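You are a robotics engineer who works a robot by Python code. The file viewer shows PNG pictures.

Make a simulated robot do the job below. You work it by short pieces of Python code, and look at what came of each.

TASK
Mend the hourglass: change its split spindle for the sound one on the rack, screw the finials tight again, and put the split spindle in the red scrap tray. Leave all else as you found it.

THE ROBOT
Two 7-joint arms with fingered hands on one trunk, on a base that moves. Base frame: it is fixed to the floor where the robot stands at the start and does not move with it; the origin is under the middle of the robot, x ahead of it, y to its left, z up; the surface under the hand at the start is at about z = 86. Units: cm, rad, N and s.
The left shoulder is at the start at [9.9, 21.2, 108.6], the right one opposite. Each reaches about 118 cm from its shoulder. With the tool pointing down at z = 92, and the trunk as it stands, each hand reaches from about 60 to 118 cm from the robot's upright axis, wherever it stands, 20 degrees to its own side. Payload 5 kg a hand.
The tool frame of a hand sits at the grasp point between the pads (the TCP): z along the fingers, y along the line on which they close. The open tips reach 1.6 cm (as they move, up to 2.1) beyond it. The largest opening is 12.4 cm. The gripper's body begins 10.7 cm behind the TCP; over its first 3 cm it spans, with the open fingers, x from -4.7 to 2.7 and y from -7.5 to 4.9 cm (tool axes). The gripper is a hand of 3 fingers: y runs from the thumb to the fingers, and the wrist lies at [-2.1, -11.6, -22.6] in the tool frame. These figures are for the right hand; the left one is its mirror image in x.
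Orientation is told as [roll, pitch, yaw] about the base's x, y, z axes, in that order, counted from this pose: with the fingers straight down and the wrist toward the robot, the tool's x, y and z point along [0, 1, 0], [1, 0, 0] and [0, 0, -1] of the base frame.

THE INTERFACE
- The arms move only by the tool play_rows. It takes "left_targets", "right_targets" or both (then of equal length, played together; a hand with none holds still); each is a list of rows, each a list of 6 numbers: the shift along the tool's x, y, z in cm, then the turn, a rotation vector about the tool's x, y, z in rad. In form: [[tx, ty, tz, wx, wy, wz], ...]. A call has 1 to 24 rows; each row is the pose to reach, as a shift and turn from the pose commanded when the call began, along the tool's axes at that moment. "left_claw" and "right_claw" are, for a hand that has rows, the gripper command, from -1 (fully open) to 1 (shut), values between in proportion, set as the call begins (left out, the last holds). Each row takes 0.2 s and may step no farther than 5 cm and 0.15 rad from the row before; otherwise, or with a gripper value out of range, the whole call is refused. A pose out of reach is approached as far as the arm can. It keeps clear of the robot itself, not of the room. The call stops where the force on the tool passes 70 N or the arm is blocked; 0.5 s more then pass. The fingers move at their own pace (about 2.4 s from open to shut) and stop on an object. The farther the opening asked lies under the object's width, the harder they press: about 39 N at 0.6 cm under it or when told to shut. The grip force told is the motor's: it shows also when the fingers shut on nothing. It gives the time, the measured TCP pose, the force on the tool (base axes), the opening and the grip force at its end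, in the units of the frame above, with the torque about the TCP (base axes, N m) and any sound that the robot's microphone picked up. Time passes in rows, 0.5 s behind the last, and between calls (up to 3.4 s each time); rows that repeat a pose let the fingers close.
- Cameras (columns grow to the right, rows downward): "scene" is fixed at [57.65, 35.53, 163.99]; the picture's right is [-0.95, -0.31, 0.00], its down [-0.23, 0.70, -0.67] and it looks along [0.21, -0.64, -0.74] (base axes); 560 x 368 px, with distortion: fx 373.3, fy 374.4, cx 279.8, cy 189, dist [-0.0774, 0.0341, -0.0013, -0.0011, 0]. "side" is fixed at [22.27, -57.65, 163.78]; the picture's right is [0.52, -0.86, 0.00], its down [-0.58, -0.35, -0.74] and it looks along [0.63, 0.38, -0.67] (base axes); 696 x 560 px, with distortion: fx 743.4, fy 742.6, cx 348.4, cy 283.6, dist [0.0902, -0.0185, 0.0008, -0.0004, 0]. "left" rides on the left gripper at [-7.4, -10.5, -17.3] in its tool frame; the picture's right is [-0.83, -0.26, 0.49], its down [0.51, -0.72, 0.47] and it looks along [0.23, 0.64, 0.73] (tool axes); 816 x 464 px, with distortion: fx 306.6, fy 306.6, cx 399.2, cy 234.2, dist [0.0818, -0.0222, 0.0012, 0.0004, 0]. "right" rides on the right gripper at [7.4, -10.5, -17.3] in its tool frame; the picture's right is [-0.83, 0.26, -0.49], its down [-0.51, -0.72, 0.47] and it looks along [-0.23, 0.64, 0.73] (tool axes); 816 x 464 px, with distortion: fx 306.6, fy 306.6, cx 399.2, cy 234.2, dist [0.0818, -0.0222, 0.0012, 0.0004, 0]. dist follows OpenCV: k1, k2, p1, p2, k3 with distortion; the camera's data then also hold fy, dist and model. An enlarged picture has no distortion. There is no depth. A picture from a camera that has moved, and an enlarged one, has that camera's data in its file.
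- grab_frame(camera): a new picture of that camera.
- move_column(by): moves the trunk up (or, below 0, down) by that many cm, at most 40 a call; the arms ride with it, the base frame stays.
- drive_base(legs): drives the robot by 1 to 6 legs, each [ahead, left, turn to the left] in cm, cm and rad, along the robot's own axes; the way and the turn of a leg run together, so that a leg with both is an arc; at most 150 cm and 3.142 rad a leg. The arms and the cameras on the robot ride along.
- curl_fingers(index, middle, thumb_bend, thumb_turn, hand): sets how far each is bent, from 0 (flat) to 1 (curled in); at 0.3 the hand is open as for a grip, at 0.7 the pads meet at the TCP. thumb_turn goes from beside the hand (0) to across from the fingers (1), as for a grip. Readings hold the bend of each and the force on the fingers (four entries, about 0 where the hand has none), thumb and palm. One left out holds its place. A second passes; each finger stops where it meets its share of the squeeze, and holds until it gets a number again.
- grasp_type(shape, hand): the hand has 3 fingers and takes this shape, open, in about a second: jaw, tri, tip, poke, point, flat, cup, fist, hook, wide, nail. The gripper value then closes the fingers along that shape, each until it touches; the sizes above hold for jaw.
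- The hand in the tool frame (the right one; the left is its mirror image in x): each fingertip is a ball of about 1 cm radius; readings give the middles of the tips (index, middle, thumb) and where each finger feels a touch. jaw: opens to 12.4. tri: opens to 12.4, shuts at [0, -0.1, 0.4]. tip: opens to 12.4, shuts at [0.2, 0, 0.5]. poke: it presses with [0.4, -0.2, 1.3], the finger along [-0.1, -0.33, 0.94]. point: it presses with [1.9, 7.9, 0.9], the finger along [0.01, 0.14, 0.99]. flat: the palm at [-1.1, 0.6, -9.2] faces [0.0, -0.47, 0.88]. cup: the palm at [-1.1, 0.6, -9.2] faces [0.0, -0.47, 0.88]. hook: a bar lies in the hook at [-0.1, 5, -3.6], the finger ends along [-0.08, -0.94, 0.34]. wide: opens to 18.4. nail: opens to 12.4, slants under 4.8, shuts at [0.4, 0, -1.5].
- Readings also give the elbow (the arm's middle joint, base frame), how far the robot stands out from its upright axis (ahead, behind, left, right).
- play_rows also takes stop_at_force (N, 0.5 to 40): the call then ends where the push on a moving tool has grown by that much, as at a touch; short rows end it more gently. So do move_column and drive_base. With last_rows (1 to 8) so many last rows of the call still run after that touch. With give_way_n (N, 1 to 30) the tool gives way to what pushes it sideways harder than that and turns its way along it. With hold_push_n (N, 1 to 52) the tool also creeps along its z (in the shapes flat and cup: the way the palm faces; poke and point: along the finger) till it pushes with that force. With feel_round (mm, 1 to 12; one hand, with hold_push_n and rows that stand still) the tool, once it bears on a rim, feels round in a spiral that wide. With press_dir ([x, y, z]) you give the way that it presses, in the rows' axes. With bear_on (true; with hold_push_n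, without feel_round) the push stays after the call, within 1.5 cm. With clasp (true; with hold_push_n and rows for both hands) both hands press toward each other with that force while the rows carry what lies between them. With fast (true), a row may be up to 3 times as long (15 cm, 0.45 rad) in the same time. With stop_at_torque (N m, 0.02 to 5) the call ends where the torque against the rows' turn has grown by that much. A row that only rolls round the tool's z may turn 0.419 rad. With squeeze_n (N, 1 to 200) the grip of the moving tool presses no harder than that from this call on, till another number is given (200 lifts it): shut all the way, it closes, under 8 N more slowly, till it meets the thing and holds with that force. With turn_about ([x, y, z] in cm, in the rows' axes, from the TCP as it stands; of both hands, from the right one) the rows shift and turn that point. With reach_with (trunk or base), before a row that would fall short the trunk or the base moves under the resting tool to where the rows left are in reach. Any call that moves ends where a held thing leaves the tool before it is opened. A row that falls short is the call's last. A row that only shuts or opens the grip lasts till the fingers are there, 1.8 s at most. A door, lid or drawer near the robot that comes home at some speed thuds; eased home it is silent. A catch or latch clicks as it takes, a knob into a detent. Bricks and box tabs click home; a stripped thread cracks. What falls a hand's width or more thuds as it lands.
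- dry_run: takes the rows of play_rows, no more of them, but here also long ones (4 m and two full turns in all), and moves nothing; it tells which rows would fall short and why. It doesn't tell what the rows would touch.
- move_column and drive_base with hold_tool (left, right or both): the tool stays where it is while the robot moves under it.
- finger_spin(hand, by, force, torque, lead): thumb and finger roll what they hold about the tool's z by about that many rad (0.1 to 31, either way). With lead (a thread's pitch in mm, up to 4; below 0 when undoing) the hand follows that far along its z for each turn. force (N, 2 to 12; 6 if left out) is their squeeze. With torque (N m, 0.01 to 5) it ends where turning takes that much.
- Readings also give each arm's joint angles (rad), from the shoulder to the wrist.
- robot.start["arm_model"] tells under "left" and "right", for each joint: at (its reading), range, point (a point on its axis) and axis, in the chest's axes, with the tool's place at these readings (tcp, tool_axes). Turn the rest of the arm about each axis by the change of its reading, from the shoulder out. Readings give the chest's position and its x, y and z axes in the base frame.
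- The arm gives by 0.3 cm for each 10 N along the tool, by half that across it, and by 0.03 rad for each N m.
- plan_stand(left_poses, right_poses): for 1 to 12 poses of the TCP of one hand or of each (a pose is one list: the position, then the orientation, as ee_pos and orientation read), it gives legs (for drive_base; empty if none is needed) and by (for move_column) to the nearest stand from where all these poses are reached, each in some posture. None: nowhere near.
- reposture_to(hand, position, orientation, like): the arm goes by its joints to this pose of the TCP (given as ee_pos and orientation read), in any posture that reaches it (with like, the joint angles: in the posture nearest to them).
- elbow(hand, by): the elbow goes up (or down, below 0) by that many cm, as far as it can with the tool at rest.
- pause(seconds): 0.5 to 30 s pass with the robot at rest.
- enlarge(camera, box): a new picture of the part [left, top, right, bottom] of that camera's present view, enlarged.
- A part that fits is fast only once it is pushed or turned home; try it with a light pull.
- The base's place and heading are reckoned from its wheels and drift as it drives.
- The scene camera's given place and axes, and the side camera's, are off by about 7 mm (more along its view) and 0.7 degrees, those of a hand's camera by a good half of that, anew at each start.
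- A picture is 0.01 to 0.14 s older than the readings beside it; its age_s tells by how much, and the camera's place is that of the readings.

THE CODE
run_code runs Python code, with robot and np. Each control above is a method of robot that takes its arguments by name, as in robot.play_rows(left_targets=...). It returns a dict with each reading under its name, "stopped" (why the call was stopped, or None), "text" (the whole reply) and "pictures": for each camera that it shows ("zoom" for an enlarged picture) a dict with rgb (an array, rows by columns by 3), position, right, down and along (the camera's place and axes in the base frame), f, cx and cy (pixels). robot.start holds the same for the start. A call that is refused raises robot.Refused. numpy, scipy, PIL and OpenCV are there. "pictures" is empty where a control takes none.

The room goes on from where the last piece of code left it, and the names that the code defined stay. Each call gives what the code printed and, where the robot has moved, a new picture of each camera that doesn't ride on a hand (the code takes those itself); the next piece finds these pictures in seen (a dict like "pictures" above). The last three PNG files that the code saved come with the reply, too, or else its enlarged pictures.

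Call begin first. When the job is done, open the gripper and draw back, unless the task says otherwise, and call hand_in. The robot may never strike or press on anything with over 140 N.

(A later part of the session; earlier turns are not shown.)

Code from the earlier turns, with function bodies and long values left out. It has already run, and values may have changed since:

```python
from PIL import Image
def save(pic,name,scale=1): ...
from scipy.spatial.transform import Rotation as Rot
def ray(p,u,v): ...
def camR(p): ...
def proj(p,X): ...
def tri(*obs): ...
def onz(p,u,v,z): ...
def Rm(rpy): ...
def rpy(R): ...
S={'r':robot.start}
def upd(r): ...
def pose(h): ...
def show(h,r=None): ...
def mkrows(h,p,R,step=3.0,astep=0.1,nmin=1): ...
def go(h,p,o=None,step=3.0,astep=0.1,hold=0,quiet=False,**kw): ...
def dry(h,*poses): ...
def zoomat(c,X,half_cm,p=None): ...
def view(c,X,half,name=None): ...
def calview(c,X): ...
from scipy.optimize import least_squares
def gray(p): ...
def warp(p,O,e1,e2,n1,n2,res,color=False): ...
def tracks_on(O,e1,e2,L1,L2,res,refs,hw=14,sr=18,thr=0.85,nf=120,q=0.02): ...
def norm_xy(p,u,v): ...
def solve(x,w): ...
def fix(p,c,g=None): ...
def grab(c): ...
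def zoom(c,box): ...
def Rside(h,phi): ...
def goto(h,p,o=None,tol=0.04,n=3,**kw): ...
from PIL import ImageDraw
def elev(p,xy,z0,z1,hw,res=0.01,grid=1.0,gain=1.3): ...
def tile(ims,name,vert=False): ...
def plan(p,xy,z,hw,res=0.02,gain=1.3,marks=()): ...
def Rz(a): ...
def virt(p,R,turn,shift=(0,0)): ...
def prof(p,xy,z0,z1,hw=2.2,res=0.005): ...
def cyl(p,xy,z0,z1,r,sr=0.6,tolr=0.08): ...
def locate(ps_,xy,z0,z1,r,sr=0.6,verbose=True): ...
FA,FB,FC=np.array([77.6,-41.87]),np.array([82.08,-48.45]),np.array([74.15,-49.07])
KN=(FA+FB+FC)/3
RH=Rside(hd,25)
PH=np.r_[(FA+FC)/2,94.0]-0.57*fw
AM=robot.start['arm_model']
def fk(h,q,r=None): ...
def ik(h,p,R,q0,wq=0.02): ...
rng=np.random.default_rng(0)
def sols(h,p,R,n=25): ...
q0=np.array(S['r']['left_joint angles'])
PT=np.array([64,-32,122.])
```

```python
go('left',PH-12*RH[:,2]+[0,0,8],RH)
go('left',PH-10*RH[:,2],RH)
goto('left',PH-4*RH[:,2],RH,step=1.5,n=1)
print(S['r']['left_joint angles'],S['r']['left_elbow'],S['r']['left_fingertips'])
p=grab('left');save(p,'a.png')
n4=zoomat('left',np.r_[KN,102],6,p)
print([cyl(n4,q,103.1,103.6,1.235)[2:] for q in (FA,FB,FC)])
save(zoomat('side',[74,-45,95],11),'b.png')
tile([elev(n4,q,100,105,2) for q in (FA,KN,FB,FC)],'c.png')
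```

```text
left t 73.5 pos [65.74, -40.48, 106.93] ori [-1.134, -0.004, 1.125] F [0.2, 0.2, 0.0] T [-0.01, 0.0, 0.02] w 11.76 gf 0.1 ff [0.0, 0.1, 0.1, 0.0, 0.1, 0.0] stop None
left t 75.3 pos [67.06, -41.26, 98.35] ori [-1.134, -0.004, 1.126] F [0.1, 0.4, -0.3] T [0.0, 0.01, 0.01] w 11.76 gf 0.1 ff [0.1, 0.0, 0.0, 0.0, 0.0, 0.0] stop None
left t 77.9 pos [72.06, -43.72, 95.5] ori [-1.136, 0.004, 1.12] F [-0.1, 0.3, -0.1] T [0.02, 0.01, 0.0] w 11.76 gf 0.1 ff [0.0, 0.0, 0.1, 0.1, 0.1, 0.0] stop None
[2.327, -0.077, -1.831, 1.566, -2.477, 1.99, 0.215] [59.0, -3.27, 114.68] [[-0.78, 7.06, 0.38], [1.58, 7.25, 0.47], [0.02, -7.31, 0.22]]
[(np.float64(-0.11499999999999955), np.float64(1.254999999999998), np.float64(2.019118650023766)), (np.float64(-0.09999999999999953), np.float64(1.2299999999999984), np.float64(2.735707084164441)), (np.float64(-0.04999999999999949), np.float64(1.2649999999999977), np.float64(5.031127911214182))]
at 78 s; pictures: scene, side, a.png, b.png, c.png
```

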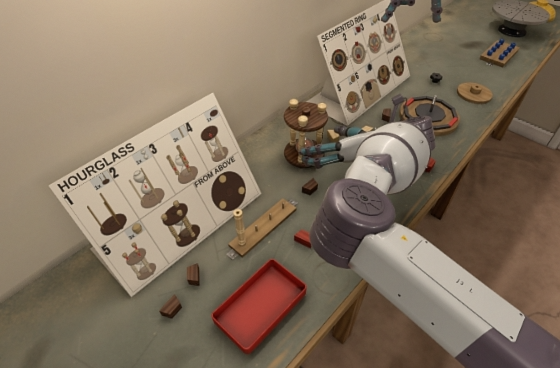

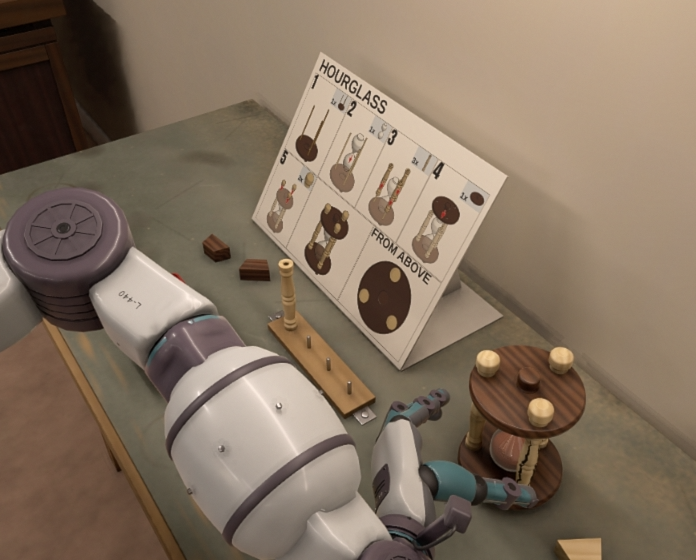

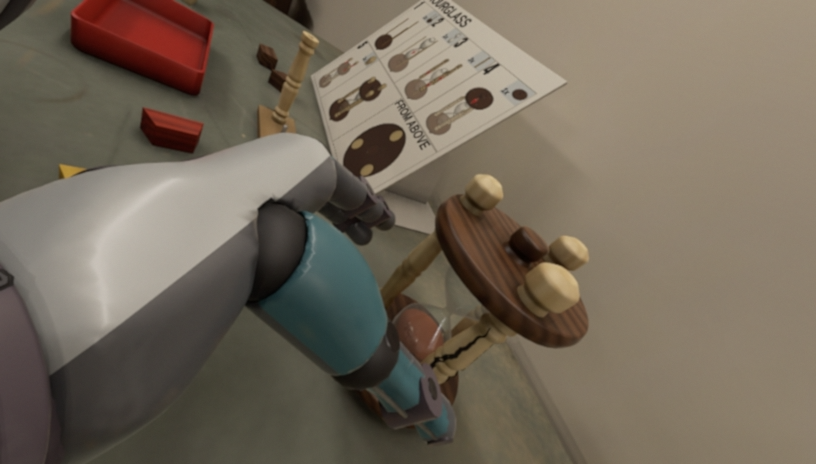

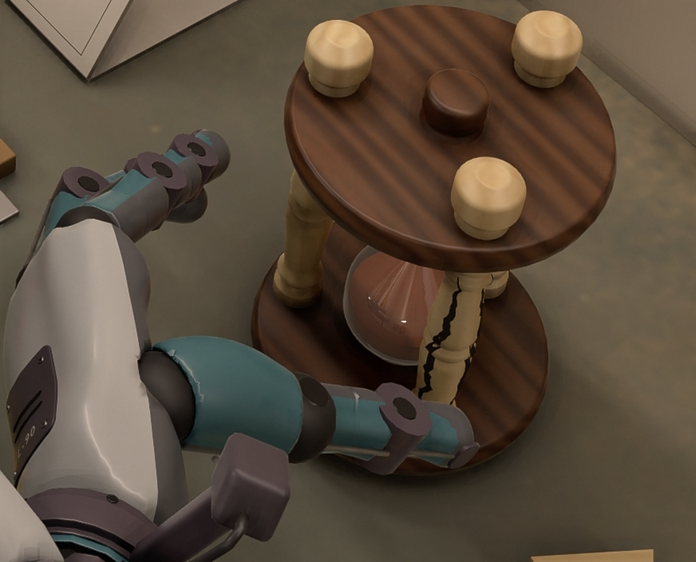

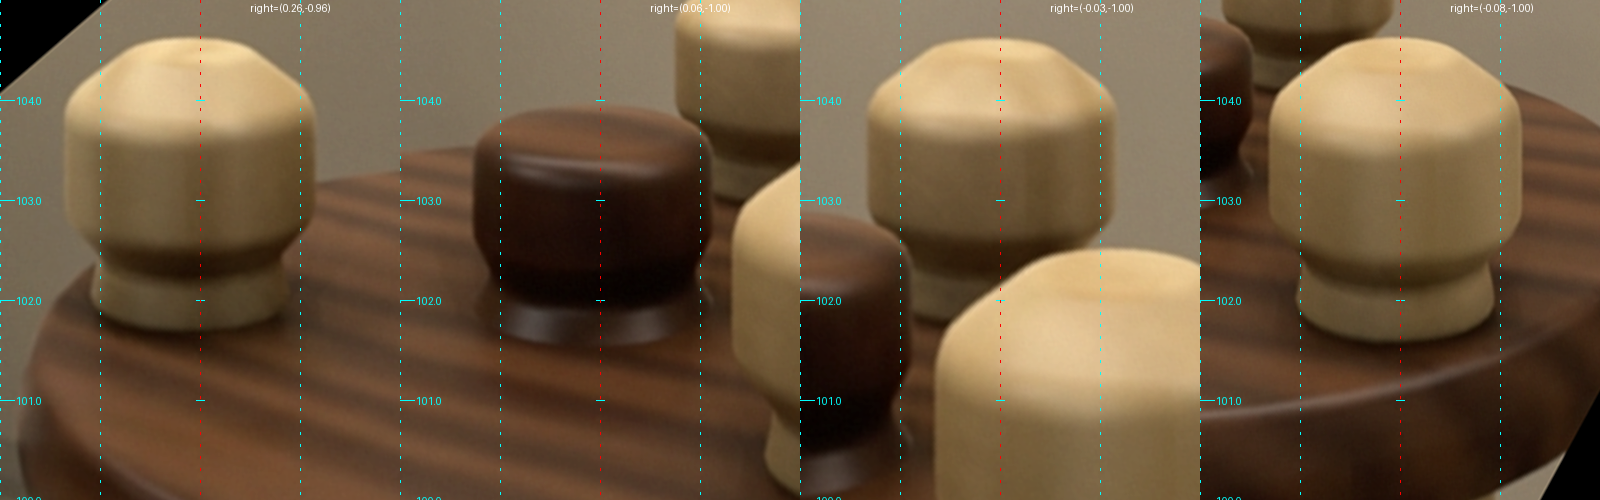

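```python
def claw(h,w,n=6,**kw):
    r=upd(robot.play_rows(**{h+'_targets':[[0]*6]*n,h+'_claw':float(np.clip(1-w/6.2,-1,1))},**kw));show(h);return r
PH=PH+[0.03,0.07,0]
r=go('left',PH,RH,step=0.8,hold=2,stop_at_force=4)
r=goto('left',PH,RH,n=1)
if not r['stopped']:
    claw('left',10.8,4,squeeze_n=7)
    print(S['r']['left_fingertips'])
p=grab('left');save(p,'a.png')
save(zoomat('side',[75,-45,95],9),'b.png')
save(zoomat('scene',[75,-45,95],9),'c.png',1.5)
```

```text
left t 82.6 pos [75.29, -45.24, 94.09] ori [-1.136, 0.004, 1.12] F [-0.4, 1.1, -1.4] T [-0.02, -0.01, -0.01] w 11.76 gf 0.1 ff [0.0, 0.0, 0.0, 0.0, 0.1, 0.0] stop None
left t 84.2 pos [75.33, -45.3, 93.95] ori [-1.136, 0.003, 1.121] F [0.2, -0.2, -0.5] T [-0.01, -0.01, 0.01] w 11.76 gf 0.0 ff [0.0, 0.1, 0.0, 0.0, 0.0, 0.0] stop None
left t 85.4 pos [75.34, -45.29, 93.96] ori [-1.136, 0.003, 1.121] F [0.1, 0.3, 0.3] T [0.03, -0.01, 0.01] w 10.76 gf 0.1 ff [0.0, 0.0, 0.1, 0.1, 0.0, 0.0] stop None
[[-0.8, 6.27, 0.47], [1.53, 6.41, 0.43], [0.04, -6.5, 0.4]]
at 85 s; pictures: scene, side, a.png, b.png, c.png
```

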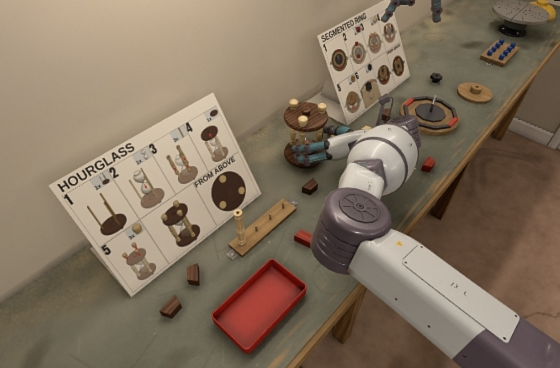

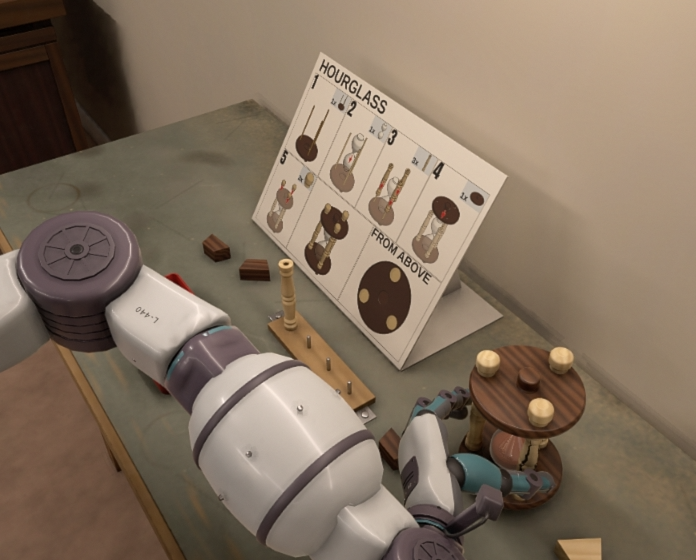

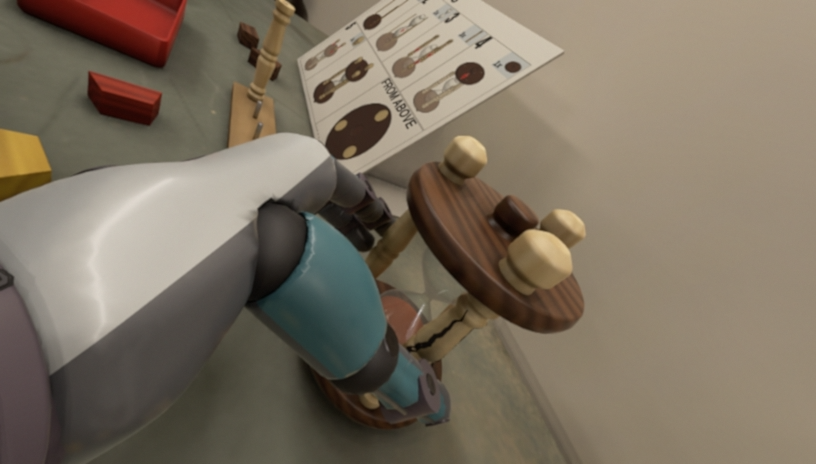

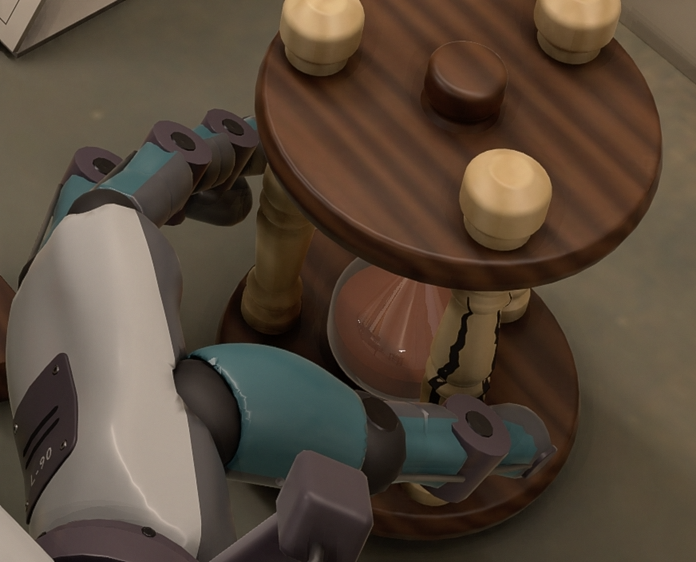

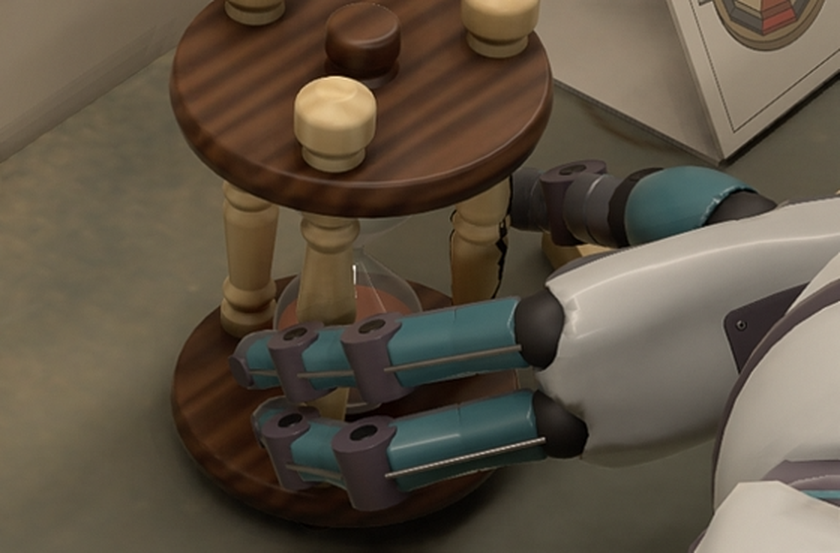

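```python
def hgref():
    return {c:zoom(c,b) for c,b in (('side',[440,325,610,462]),('scene',[262,90,352,149]))}
H0=hgref()
claw('left',8.6,10,squeeze_n=6)
claw('left',8.6,6,squeeze_n=12)
print(S['r']['text'])
H1=hgref()
def hgpos(H):
    return [locate([H['side'],H['scene']],q,103.1,103.6,1.235) for q in (FA,FB,FC)]
a0=hgpos(H0);a1=hgpos(H1)
save(H1['side'],'a.png');save(zoomat('scene',[75,-45,95],9),'b.png',1.5);save(grab('left'),'c.png')
```

```text
left t 92.4 pos [75.36, -45.27, 93.95] ori [-1.136, 0.004, 1.121] F [-0.9, -0.5, 0.1] T [-0.03, 0.0, -0.04] w 9.42 gf 6.7 ff [3.5, 1.9, 0.0, 0.1, 6.0, 0.1] stop None
left t 94.3 pos [75.4, -45.17, 93.95] ori [-1.136, 0.004, 1.121] F [-1.5, -1.2, -0.2] T [-0.03, 0.01, -0.04] w 9.36 gf 11.9 ff [6.7, 3.2, 0.0, 0.0, 11.8, 0.0] stop None
clock: 94.3
left_ee_pos: [75.4, -45.17, 93.95]
left_orientation: [-1.136, 0.004, 1.121]
left_wrist_force: [-1.5, -1.2, -0.2]
left_mean force: [-0.69, -1.16, 0.01]
left_ft_torque: [-0.03, 0.01, -0.04]
left_gripper_width: 9.36
left_finger_force: 11.9
left_shape: jaw
left_bend: [0.41, 0.4, 0.39, 0.98]
left_finger forces: [6.7, 3.2, 0.0, 0.0, 11.8, 0.0]
left_fingertips: [[-0.72, 5.48, 0.51], [1.64, 5.55, 0.55], [-0.08, -5.76, 0.42]]
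left_touch: [[-0.79, 4.8, 0.07], [1.41, 4.76, 0.61], [0.07, -5.0, 0.26]]
left_joint angles: [2.262, -0.084, -1.812, 1.464, -2.562, 1.936, 0.147]
left_elbow: [58.73, -3.76, 111.7]
right_ee_pos: [56.13, -70.02, 121.94]
right_orientation: [0.001, 0.001, 0.307]
right_wrist_force: [-0.9, 0.0, 0.1]
right_mean force: [0.05, -0.05, -0.01]
right_ft_torque: [-0.02, -0.02, 0.01]
right_gripper_width: 11.89
right_finger_force: 0.0
right_shape: tip
right_bend: [0.32, 0.93, 0.3, 0.97]
right_finger forces: [0.0, 0.1, 0.1, 0.0, 0.0, 0.1]
right_fingertips: [[0.04, 6.7, 0.37], [-1.27, -0.44, -5.71], [-0.01, -7.15, 0.18]]
right_joint angles: [-0.049, 2.014, 1.073, 1.353, 2.108, -1.372, -0.391]
right_elbow: [6.06, -67.75, 126.53]
left joints allow a turn about the tool's z of: [1.396, -3.84]
trunk travel left (down, up): [-28.0, 28.3]
robot x, y, heading: [0.03, -0.04, -0.304]
stands out: [88.5, 29.6, 28.3, 72.5]
chest position: [7.64, -2.47, 110.49]
chest axes: [[0.7749, -0.2393, -0.5851], [0.2952, 0.9554, 0.0002], [0.5589, -0.1729, 0.811]]
[ 77.35 -41.98] off [0.04 0.27] r [1.25 1.24] q [7.49 6.6 ] res [-0. -0.]
[ 81.79 -48.57] off [0.07 0.32] r [1.25 1.18] q [7.58 3.02] res [-0. -0.]
[ 73.9  -49.18] off [0.07 0.27] r [1.25 1.24] q [8.16 3.45] res [-0. -0.]
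[ 77.35 -41.95] off [0.01 0.26] r [1.24 1.24] q [7.51 6.77] res [-0. -0.]
[ 81.8  -48.53] off [0.04 0.29] r [1.25 1.18] q [8.06 3.29] res [ 0. -0.]
[ 73.91 -49.14] off [0.04 0.25] r [1.25 1.25] q [7.92 3.54] res [-0. -0.]
at 95 s; pictures: scene, side, a.png, b.png, c.png
```

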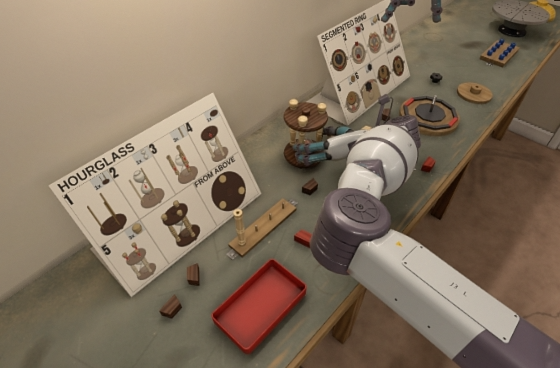

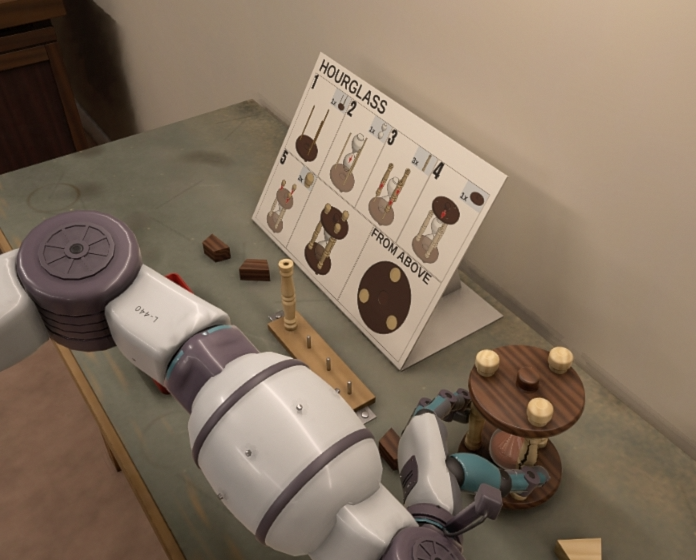

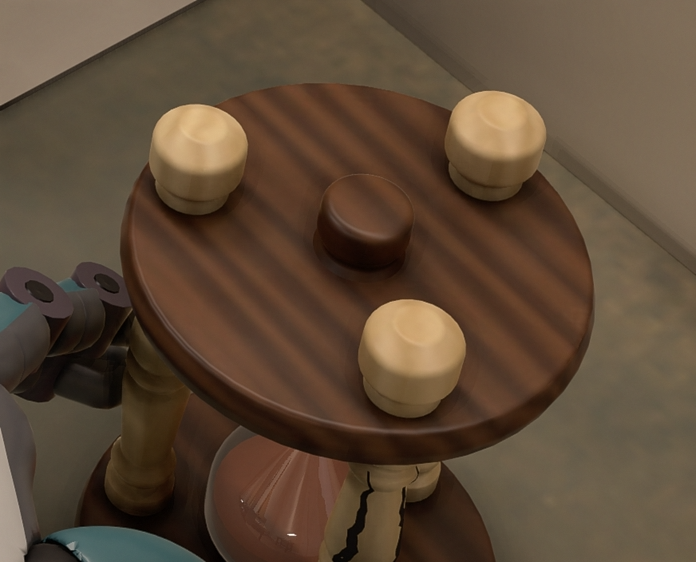

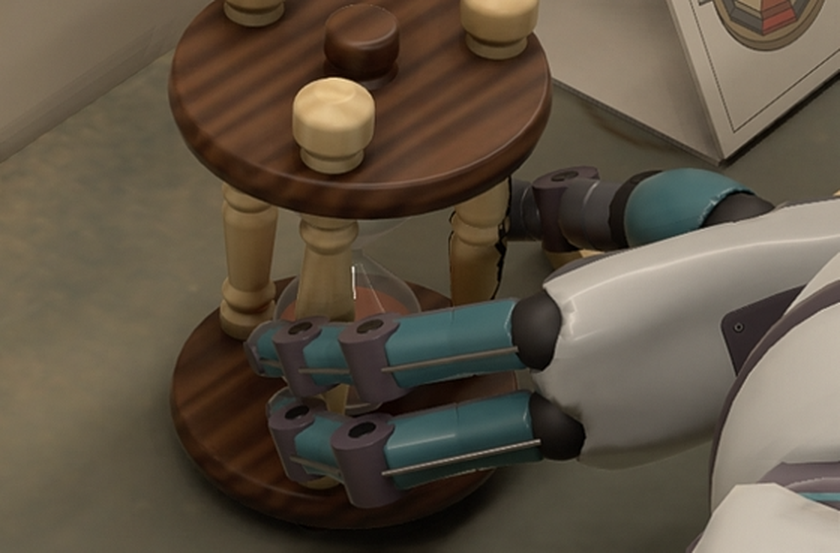

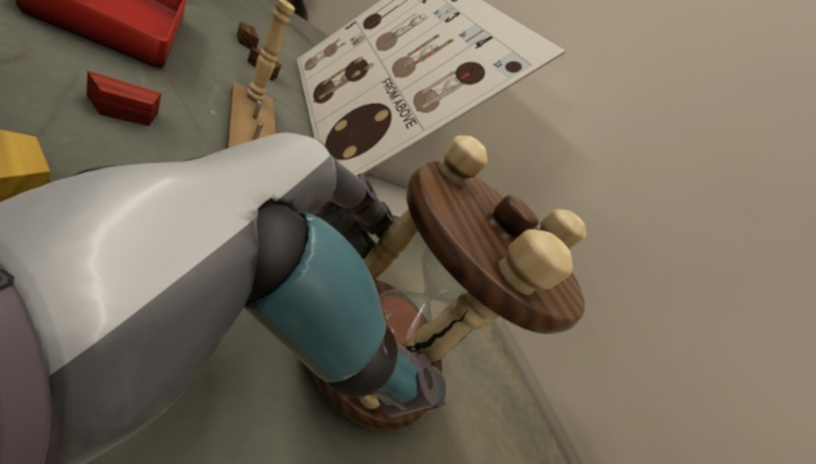

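```python
claw('right',4.2,10)
print(S['r']['right_fingertips'])
YB=0.7
d=dry('right',([72,-58,118],[0,0,0.5]),(np.r_[FB,114],[0,0,YB]),(np.r_[FB,104],[0,0,YB]))
if 'every row' in d['text']:
    go('right',[72,-58,118],[0,0,0.5]);go('right',np.r_[FB,114],[0,0,YB])
    goto('right',np.r_[FB,107.5],[0,0,YB],step=1.5,n=1)
    print(S['r']['right_fingertips'],S['r']['right_joint angles']);show('left')
    p=grab('right');save(zoomat('right',np.r_[FB,105],6,p),'a.png')
    save(zoomat('left',np.r_[FB,105.5],5),'b.png')
    save(zoomat('scene',np.r_[FB,105.5],6),'c.png',1.5)
```

```text
right t 101.0 pos [56.14, -70.01, 121.94] ori [0.001, 0.001, 0.307] F [-0.1, 0.0, -0.6] T [0.0, -0.01, 0.01] w 4.24 gf 0.1 ff [0.0, 0.0, 0.0, 0.0, 0.0, 0.0] stop None
[[0.12, 2.93, 0.44], [-1.27, -0.44, -5.71], [0.04, -3.21, 0.31]]
every row is in reach
right fingertips at the last pose, as now bent (base frame): [[84.4, -46.6, 103.8], [82.7, -49.8, 110.0], [79.7, -50.6, 104.0]]
right t 102.9 pos [72.05, -58.04, 118.36] ori [0.001, -0.004, 0.5] F [-0.4, 0.0, -0.3] T [-0.01, 0.0, 0.02] w 4.25 gf 0.0 ff [0.0, 0.0, 0.0, 0.0, 0.0, 0.0] stop None
right t 104.3 pos [82.06, -48.63, 114.24] ori [0.004, 0.007, 0.695] F [0.3, 0.2, 0.3] T [0.01, 0.0, 0.01] w 4.25 gf 0.1 ff [0.1, 0.1, 0.0, 0.0, 0.0, 0.0] stop None
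right t 106.7 pos [81.93, -48.46, 107.31] ori [-0.001, -0.002, 0.697] F [-0.8, -0.9, 0.6] T [-0.03, 0.02, -0.01] w 4.25 gf 0.1 ff [0.0, 0.1, 0.1, 0.1, 0.0, 0.1] stop None
[[0.12, 2.93, 0.44], [-1.27, -0.44, -5.71], [0.04, -3.21, 0.31]] [-0.49, 2.494, 1.178, 1.119, 2.32, -1.103, -0.665]
left t 106.7 pos [75.44, -45.16, 93.97] ori [-1.134, 0.003, 1.121] F [0.1, -0.4, -1.1] T [0.0, 0.04, -0.05] w 9.22 gf 12.0 ff [7.5, 4.3, 0.0, 0.0, 10.9, 0.1] stop None
at 107 s; pictures: scene, side, a.png, b.png, c.png
```

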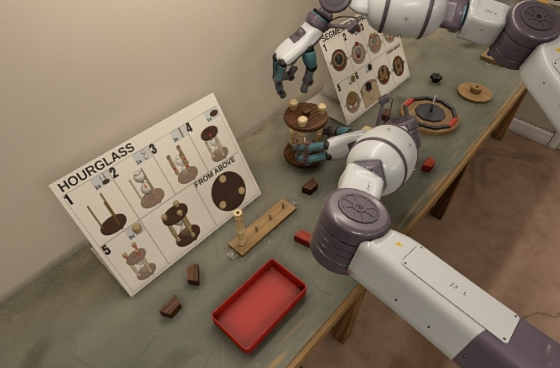

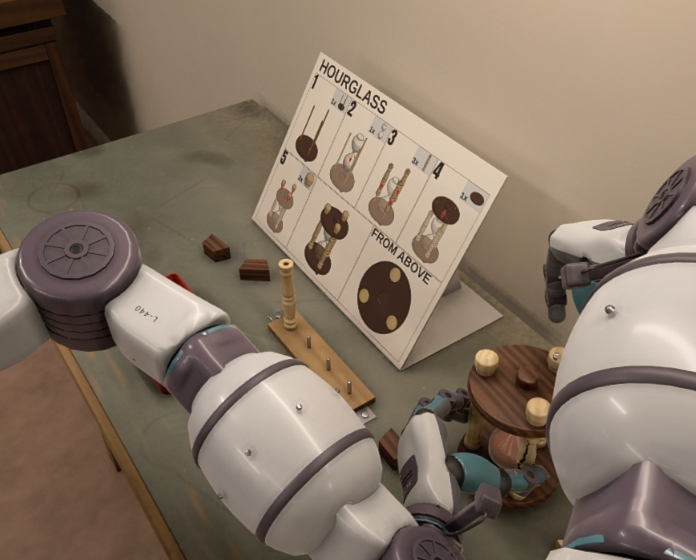

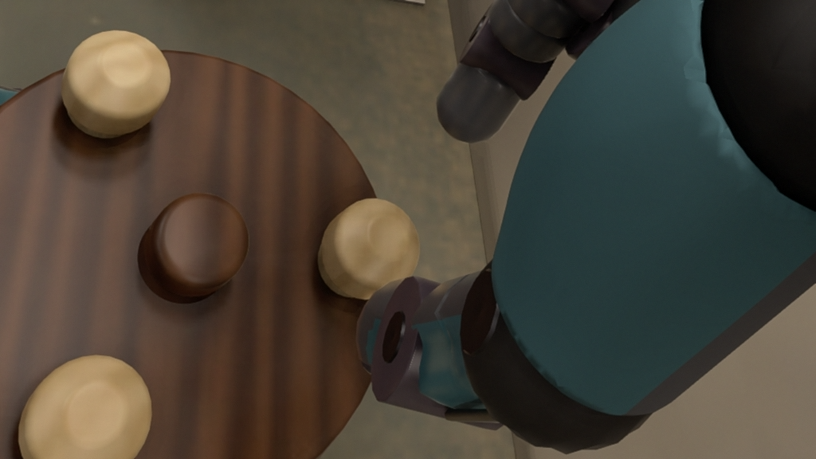

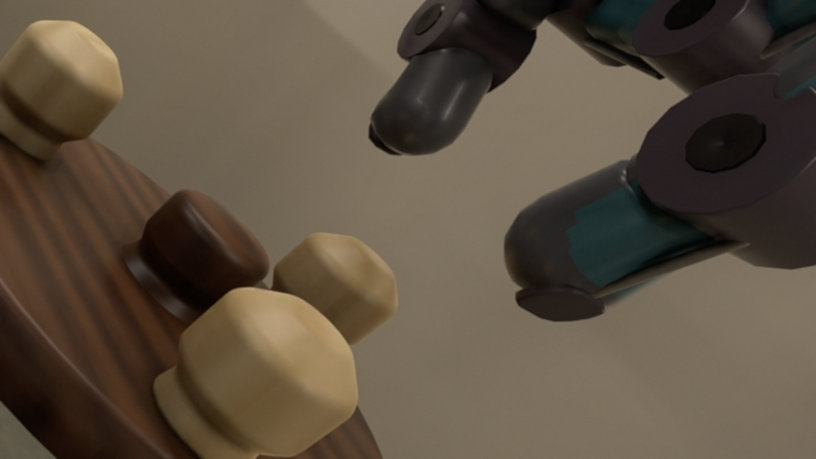

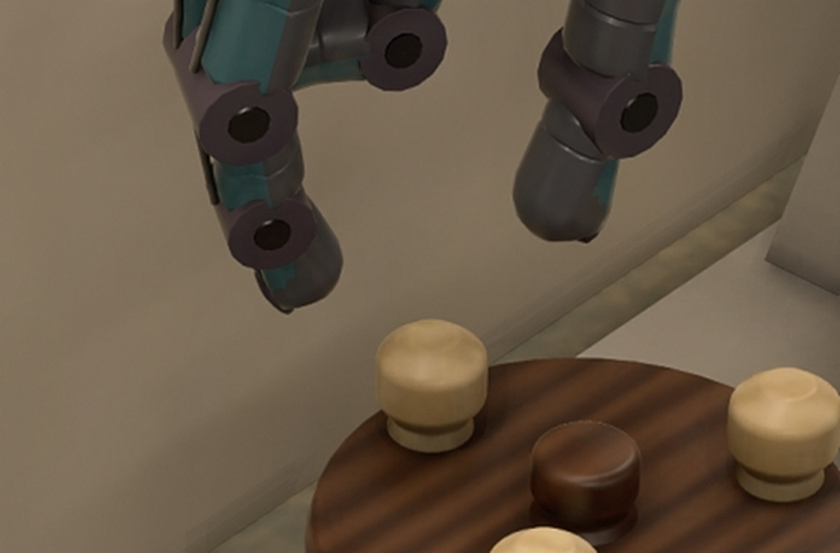

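```python
def meas(cs=('scene','left','right'),qs=None,z0=103.1,z1=103.6,half=6):
    P=[zoomat(c,np.r_[KN,103],half) for c in cs]
    return P,[locate(P,q,z0,z1,1.24,0.9) for q in (qs or (FA,FB,FC))]
P,a=meas()
upd(robot.pause(seconds=3));show('left');print(S['r']['left_fingertips'],S['r']['left_touch'])
P,a=meas()
tile([tile([elev(p,q,101,105,2,0.015) for q in (FA,FB,FC)],None) for p in P],'a.png',True)
save(zoomat('side',[75,-45,95],9),'b.png');save(zoomat('scene',[76,-45,94],11),'c.png',1.5)
```

```text
[ 77.39 -41.72] off [ 0.19 -0.24 -0.22] r [1.24 1.24 1.22] q [8.6  2.41 4.07] res [-0.01  0.03 -0.03]
[ 81.73 -48.26] off [ 0.29 -0.23 -0.19] r [1.18 1.23 1.24] q [2.57 2.75 6.41] res [-0.    0.03 -0.03]
[ 73.87 -48.82] off [ 0.23 -0.27 -0.25] r [1.24 1.26 1.26] q [3.82 7.52 7.5 ] res [-0.    0.03 -0.02]
left t 109.7 pos [75.44, -45.16, 93.97] ori [-1.134, 0.003, 1.121] F [-0.4, 0.5, -0.5] T [0.03, 0.01, -0.01] w 9.22 gf 11.9 ff [7.4, 4.3, 0.0, 0.1, 11.0, 0.0] stop None
[[-0.72, 5.48, 0.51], [1.55, 5.6, 0.57], [-0.07, -5.67, 0.42]] [[-0.77, 4.82, 0.09], [1.51, 4.81, 0.58], [-0.02, -4.93, 0.3]]
[ 77.39 -41.74] off [ 0.19 -0.23 -0.19] r [1.24 1.24 1.24] q [8.67 2.41 4.  ] res [-0.02  0.04 -0.04]
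[ 81.73 -48.27] off [ 0.29 -0.22 -0.18] r [1.18 1.22 1.24] q [2.57 2.8  6.39] res [-0.    0.03 -0.03]
[ 73.87 -48.83] off [ 0.23 -0.26 -0.25] r [1.24 1.26 1.26] q [3.81 7.53 7.57] res [-0.    0.02 -0.02]
at 110 s; pictures: scene, side, a.png, b.png, c.png
```

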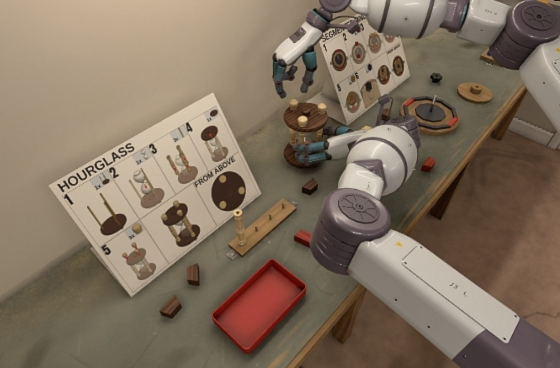

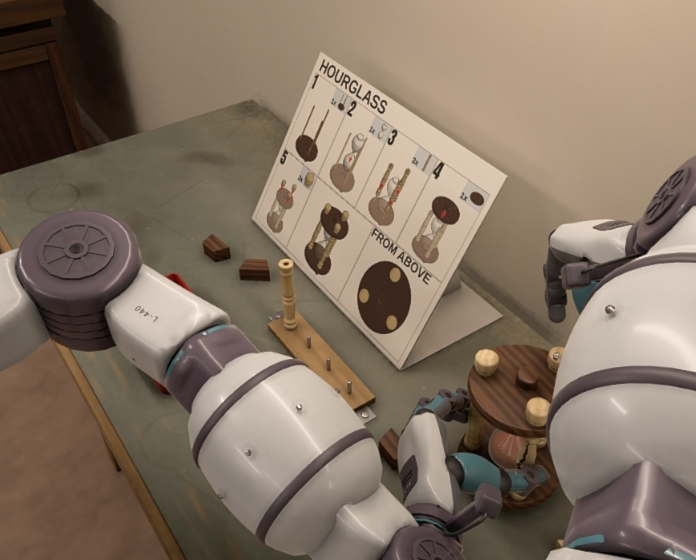

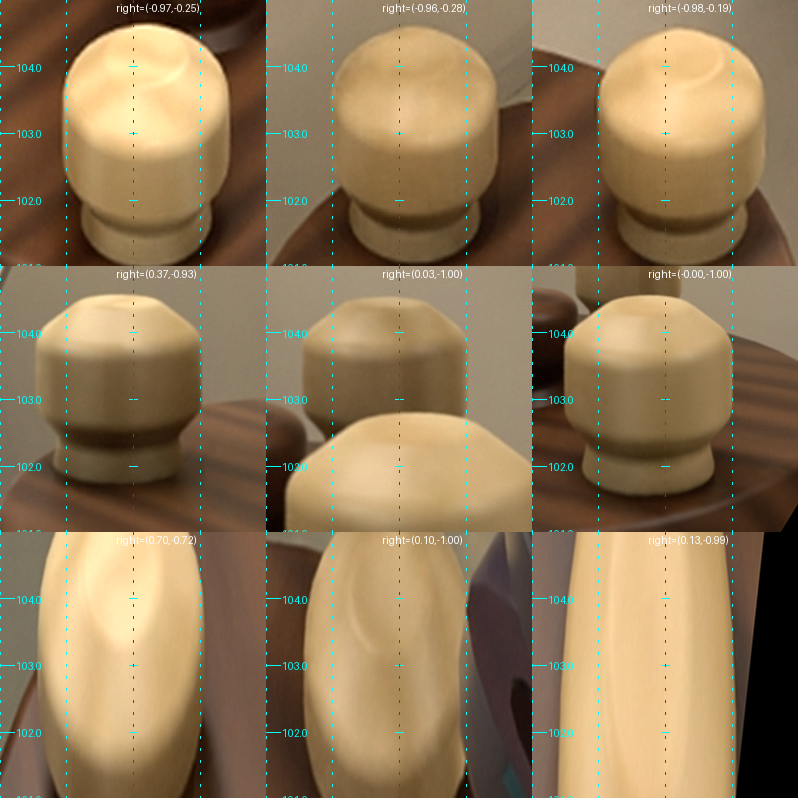

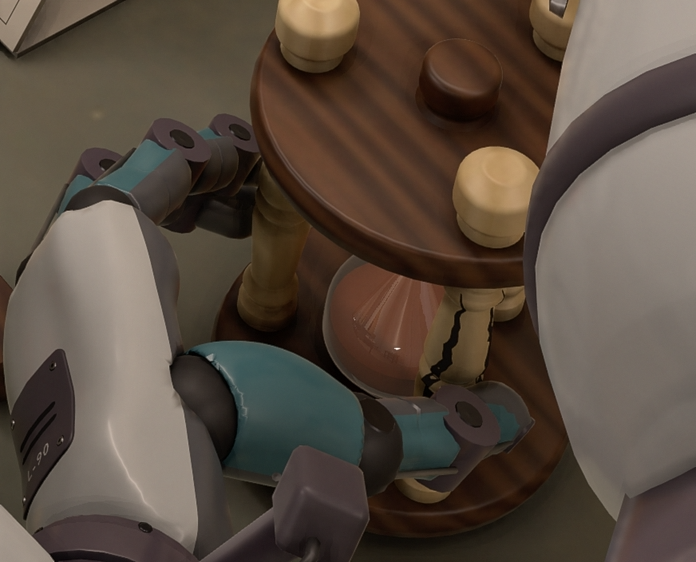

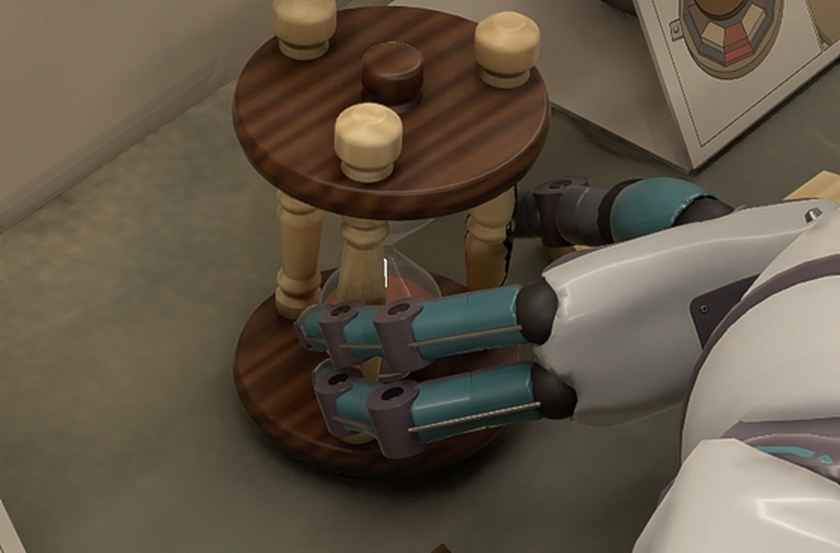

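```python
def tips(h):
    p,R=pose(h);return p+np.array(S['r'][h+'_fingertips'])@R.T
def overlay(p,balls=(),circles=(),pts=(),scale=1.5,gain=1.3):
    im=Image.fromarray(np.clip(np.asarray(p['rgb'])*gain,0,255).astype(np.uint8));im=im.resize((int(im.width*scale),int(im.height*scale)),Image.LANCZOS);D=ImageDraw.Draw(im)
    f=lambda X:(proj(p,X)+0.5)*scale-0.5
    t=np.linspace(0,2*np.pi,48,endpoint=False)
    for c,r_ in balls:
        d=c-p['position'];d/=np.linalg.norm(d);a=np.cross(d,[0,0.1,1]);a/=np.linalg.norm(a);b=np.cross(d,a)
        for u,v in f(c+r_*(np.outer(np.cos(t),a)+np.outer(np.sin(t),b))): D.ellipse([u-1,v-1,u+1,v+1],fill=(0,255,0))
    for c,r_ in circles:
        for u,v in f(np.array(c)+r_*np.c_[np.cos(t),np.sin(t),0*t]): D.ellipse([u-.8,v-.8,u+.8,v+.8],fill=(0,255,255))
    for c in pts:
        u,v=f(c)[0];D.line([u-5,v,u+5,v],fill=(255,0,0));D.line([u,v-5,u,v+5],fill=(255,0,0))
    return im
FA,FB,FC=[q+[0.12,0] for q in a];KN=(FA+FB+FC)/3
def fincirc(q,dz=0): return [(np.r_[q,102.0+dz],0.96),(np.r_[q,102.95+dz],1.24),(np.r_[q,103.9+dz],1.24),(np.r_[q,104.45+dz],0.5)]
T=tips('right');cc=fincirc(FA)+fincirc(FB)+fincirc(FC)
for c,n in (('scene','a.png'),('left','b.png'),('right','c.png')):
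    overlay(zoomat(c,np.r_[FB,105.5],5),[(T[0],1),(T[2],1)],cc,scale=2 if c=='scene' else 1.5).save(n)
```

```text
at 110 s; pictures: a.png, b.png, c.png
```

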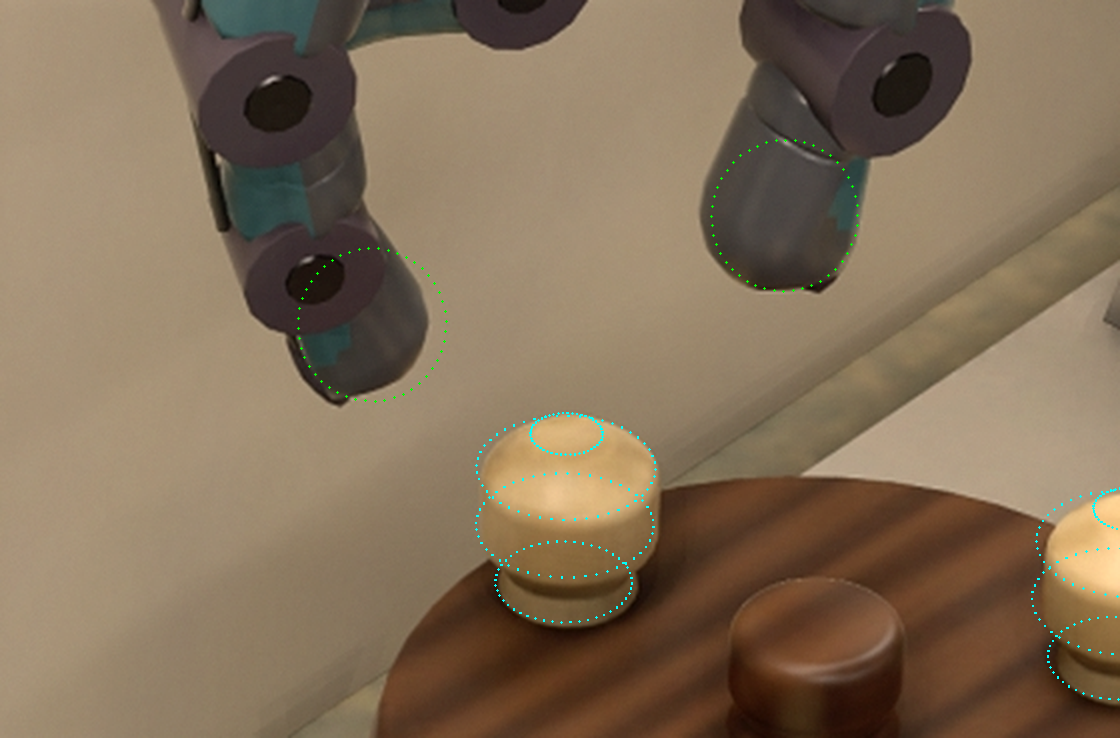

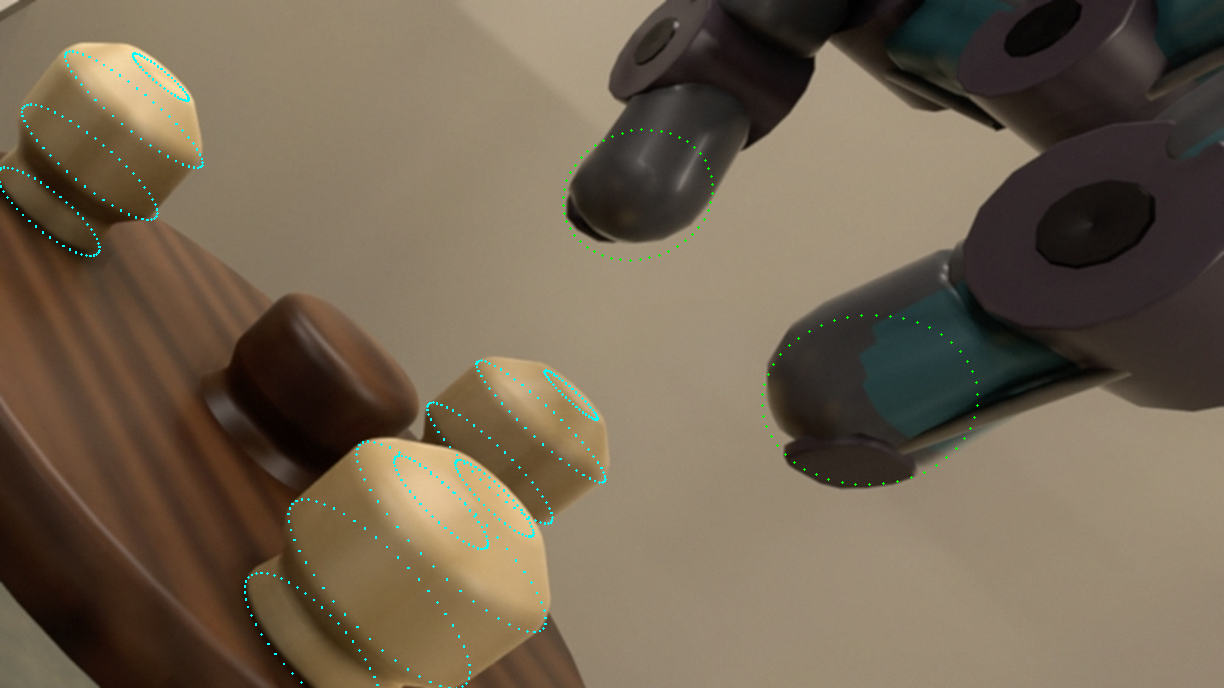

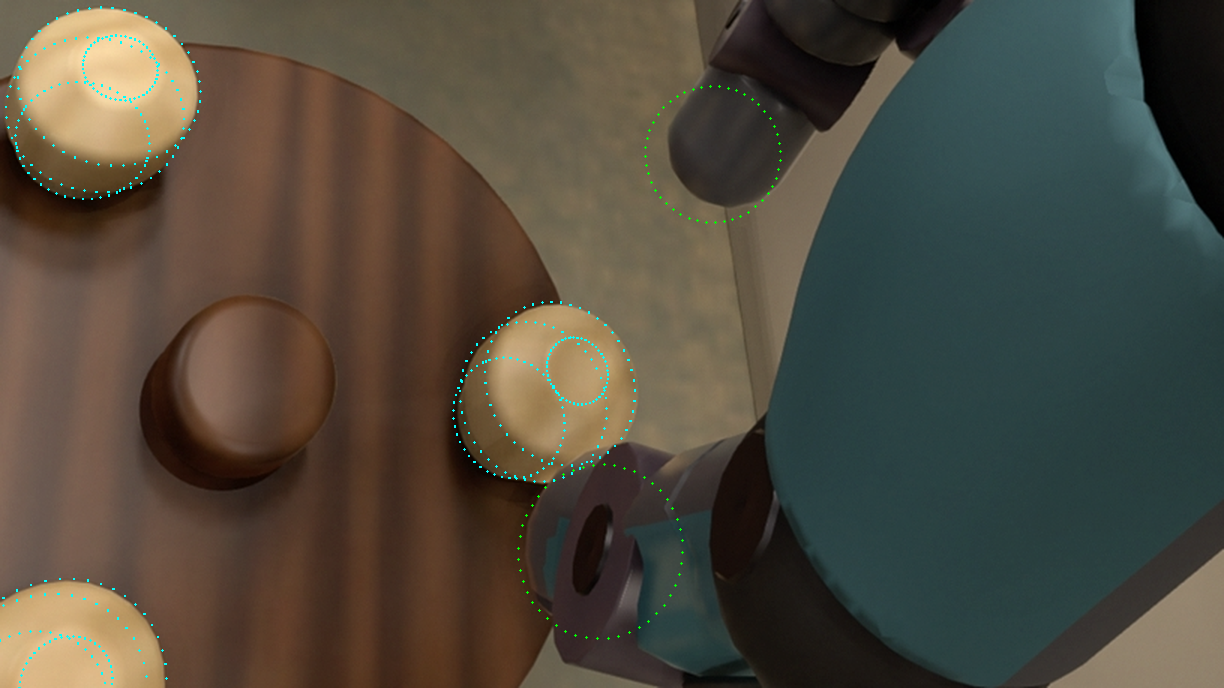

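```python
def tcp_for(xy,z,yaw,off=(0.08,-0.03)):
    R=Rm([0,0,yaw]);return np.r_[xy,z]-R@np.array([off[0],off[1],0])-[0.06,0,0]
def still(h,n=4,**kw):
    r=upd(robot.play_rows(**{h+'_targets':[[0]*6]*n},**kw));return r
def rep(h='right'):
    r=S['r'];print('  meanF',r.get(h+'_mean force'),'tips',r[h+'_fingertips'],'touch',r.get(h+'_touch'))
    for k in r:
        if 'sound' in k or 'heard' in k: print('  ',k,r[k])
PBt=tcp_for(FB,103.85,YB)
go('right',PBt+[0,0,1.2],[0,0,YB],step=1,hold=2,stop_at_force=3)
goto('right',PBt,[0,0,YB],step=0.6,n=2)
claw('right',3.2,4,squeeze_n=4);rep()
claw('right',1.5,8,squeeze_n=4);rep();show('left')
save(zoomat('right',np.r_[FB,103.5],4),'a.png');save(zoomat('left',np.r_[FB,104],4),'b.png');save(zoomat('scene',np.r_[FB,104],5),'c.png',1.5)
```

```text
right t 111.2 pos [81.79, -48.18, 105.07] ori [-0.001, -0.002, 0.697] F [-0.8, -0.8, -0.7] T [-0.01, 0.02, -0.01] w 4.25 gf 0.0 ff [0.0, 0.0, 0.0, 0.0, 0.1, 0.1] stop None
right t 114.1 pos [81.8, -48.4, 103.85] ori [-0.003, -0.001, 0.704] F [-0.9, -0.7, 0.1] T [0.01, -0.02, 0.02] w 4.25 gf 0.0 ff [0.1, 0.0, 0.0, 0.0, 0.1, 0.1] stop None
right t 115.7 pos [81.8, -48.4, 103.84] ori [-0.003, -0.001, 0.704] F [-1.4, 0.0, -0.8] T [0.03, -0.01, -0.01] w 3.09 gf 0.1 ff [0.0, 0.0, 0.0, 0.0, 0.0, 0.0] stop None
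  meanF [0.01, 0.0, 0.16] tips [[0.1, 2.48, 0.5], [-1.33, -0.43, -5.66], [0.02, -2.76, 0.37]] touch None
right t 118.0 pos [81.8, -48.41, 103.85] ori [-0.003, -0.001, 0.704] F [0.7, 0.3, 0.1] T [-0.01, 0.04, 0.0] w 2.16 gf 4.4 ff [3.4, 0.0, 0.1, 0.0, 3.2, 0.0] stop None
  meanF [0.35, -0.07, 0.23] tips [[0.19, 2.22, 0.47], [-1.31, -0.44, -6.57], [0.01, -1.97, 0.39]] touch [[0.21, 1.36, 0.55], None, [0.04, -1.06, 0.35]]
left t 118.0 pos [75.44, -45.16, 93.97] ori [-1.134, 0.003, 1.121] F [-0.4, 0.9, 0.0] T [0.03, 0.01, -0.04] w 9.22 gf 11.5 ff [7.5, 4.2, 0.1, 0.0, 11.1, 0.0] stop None
at 118 s; pictures: scene, side, a.png, b.png, c.png
```

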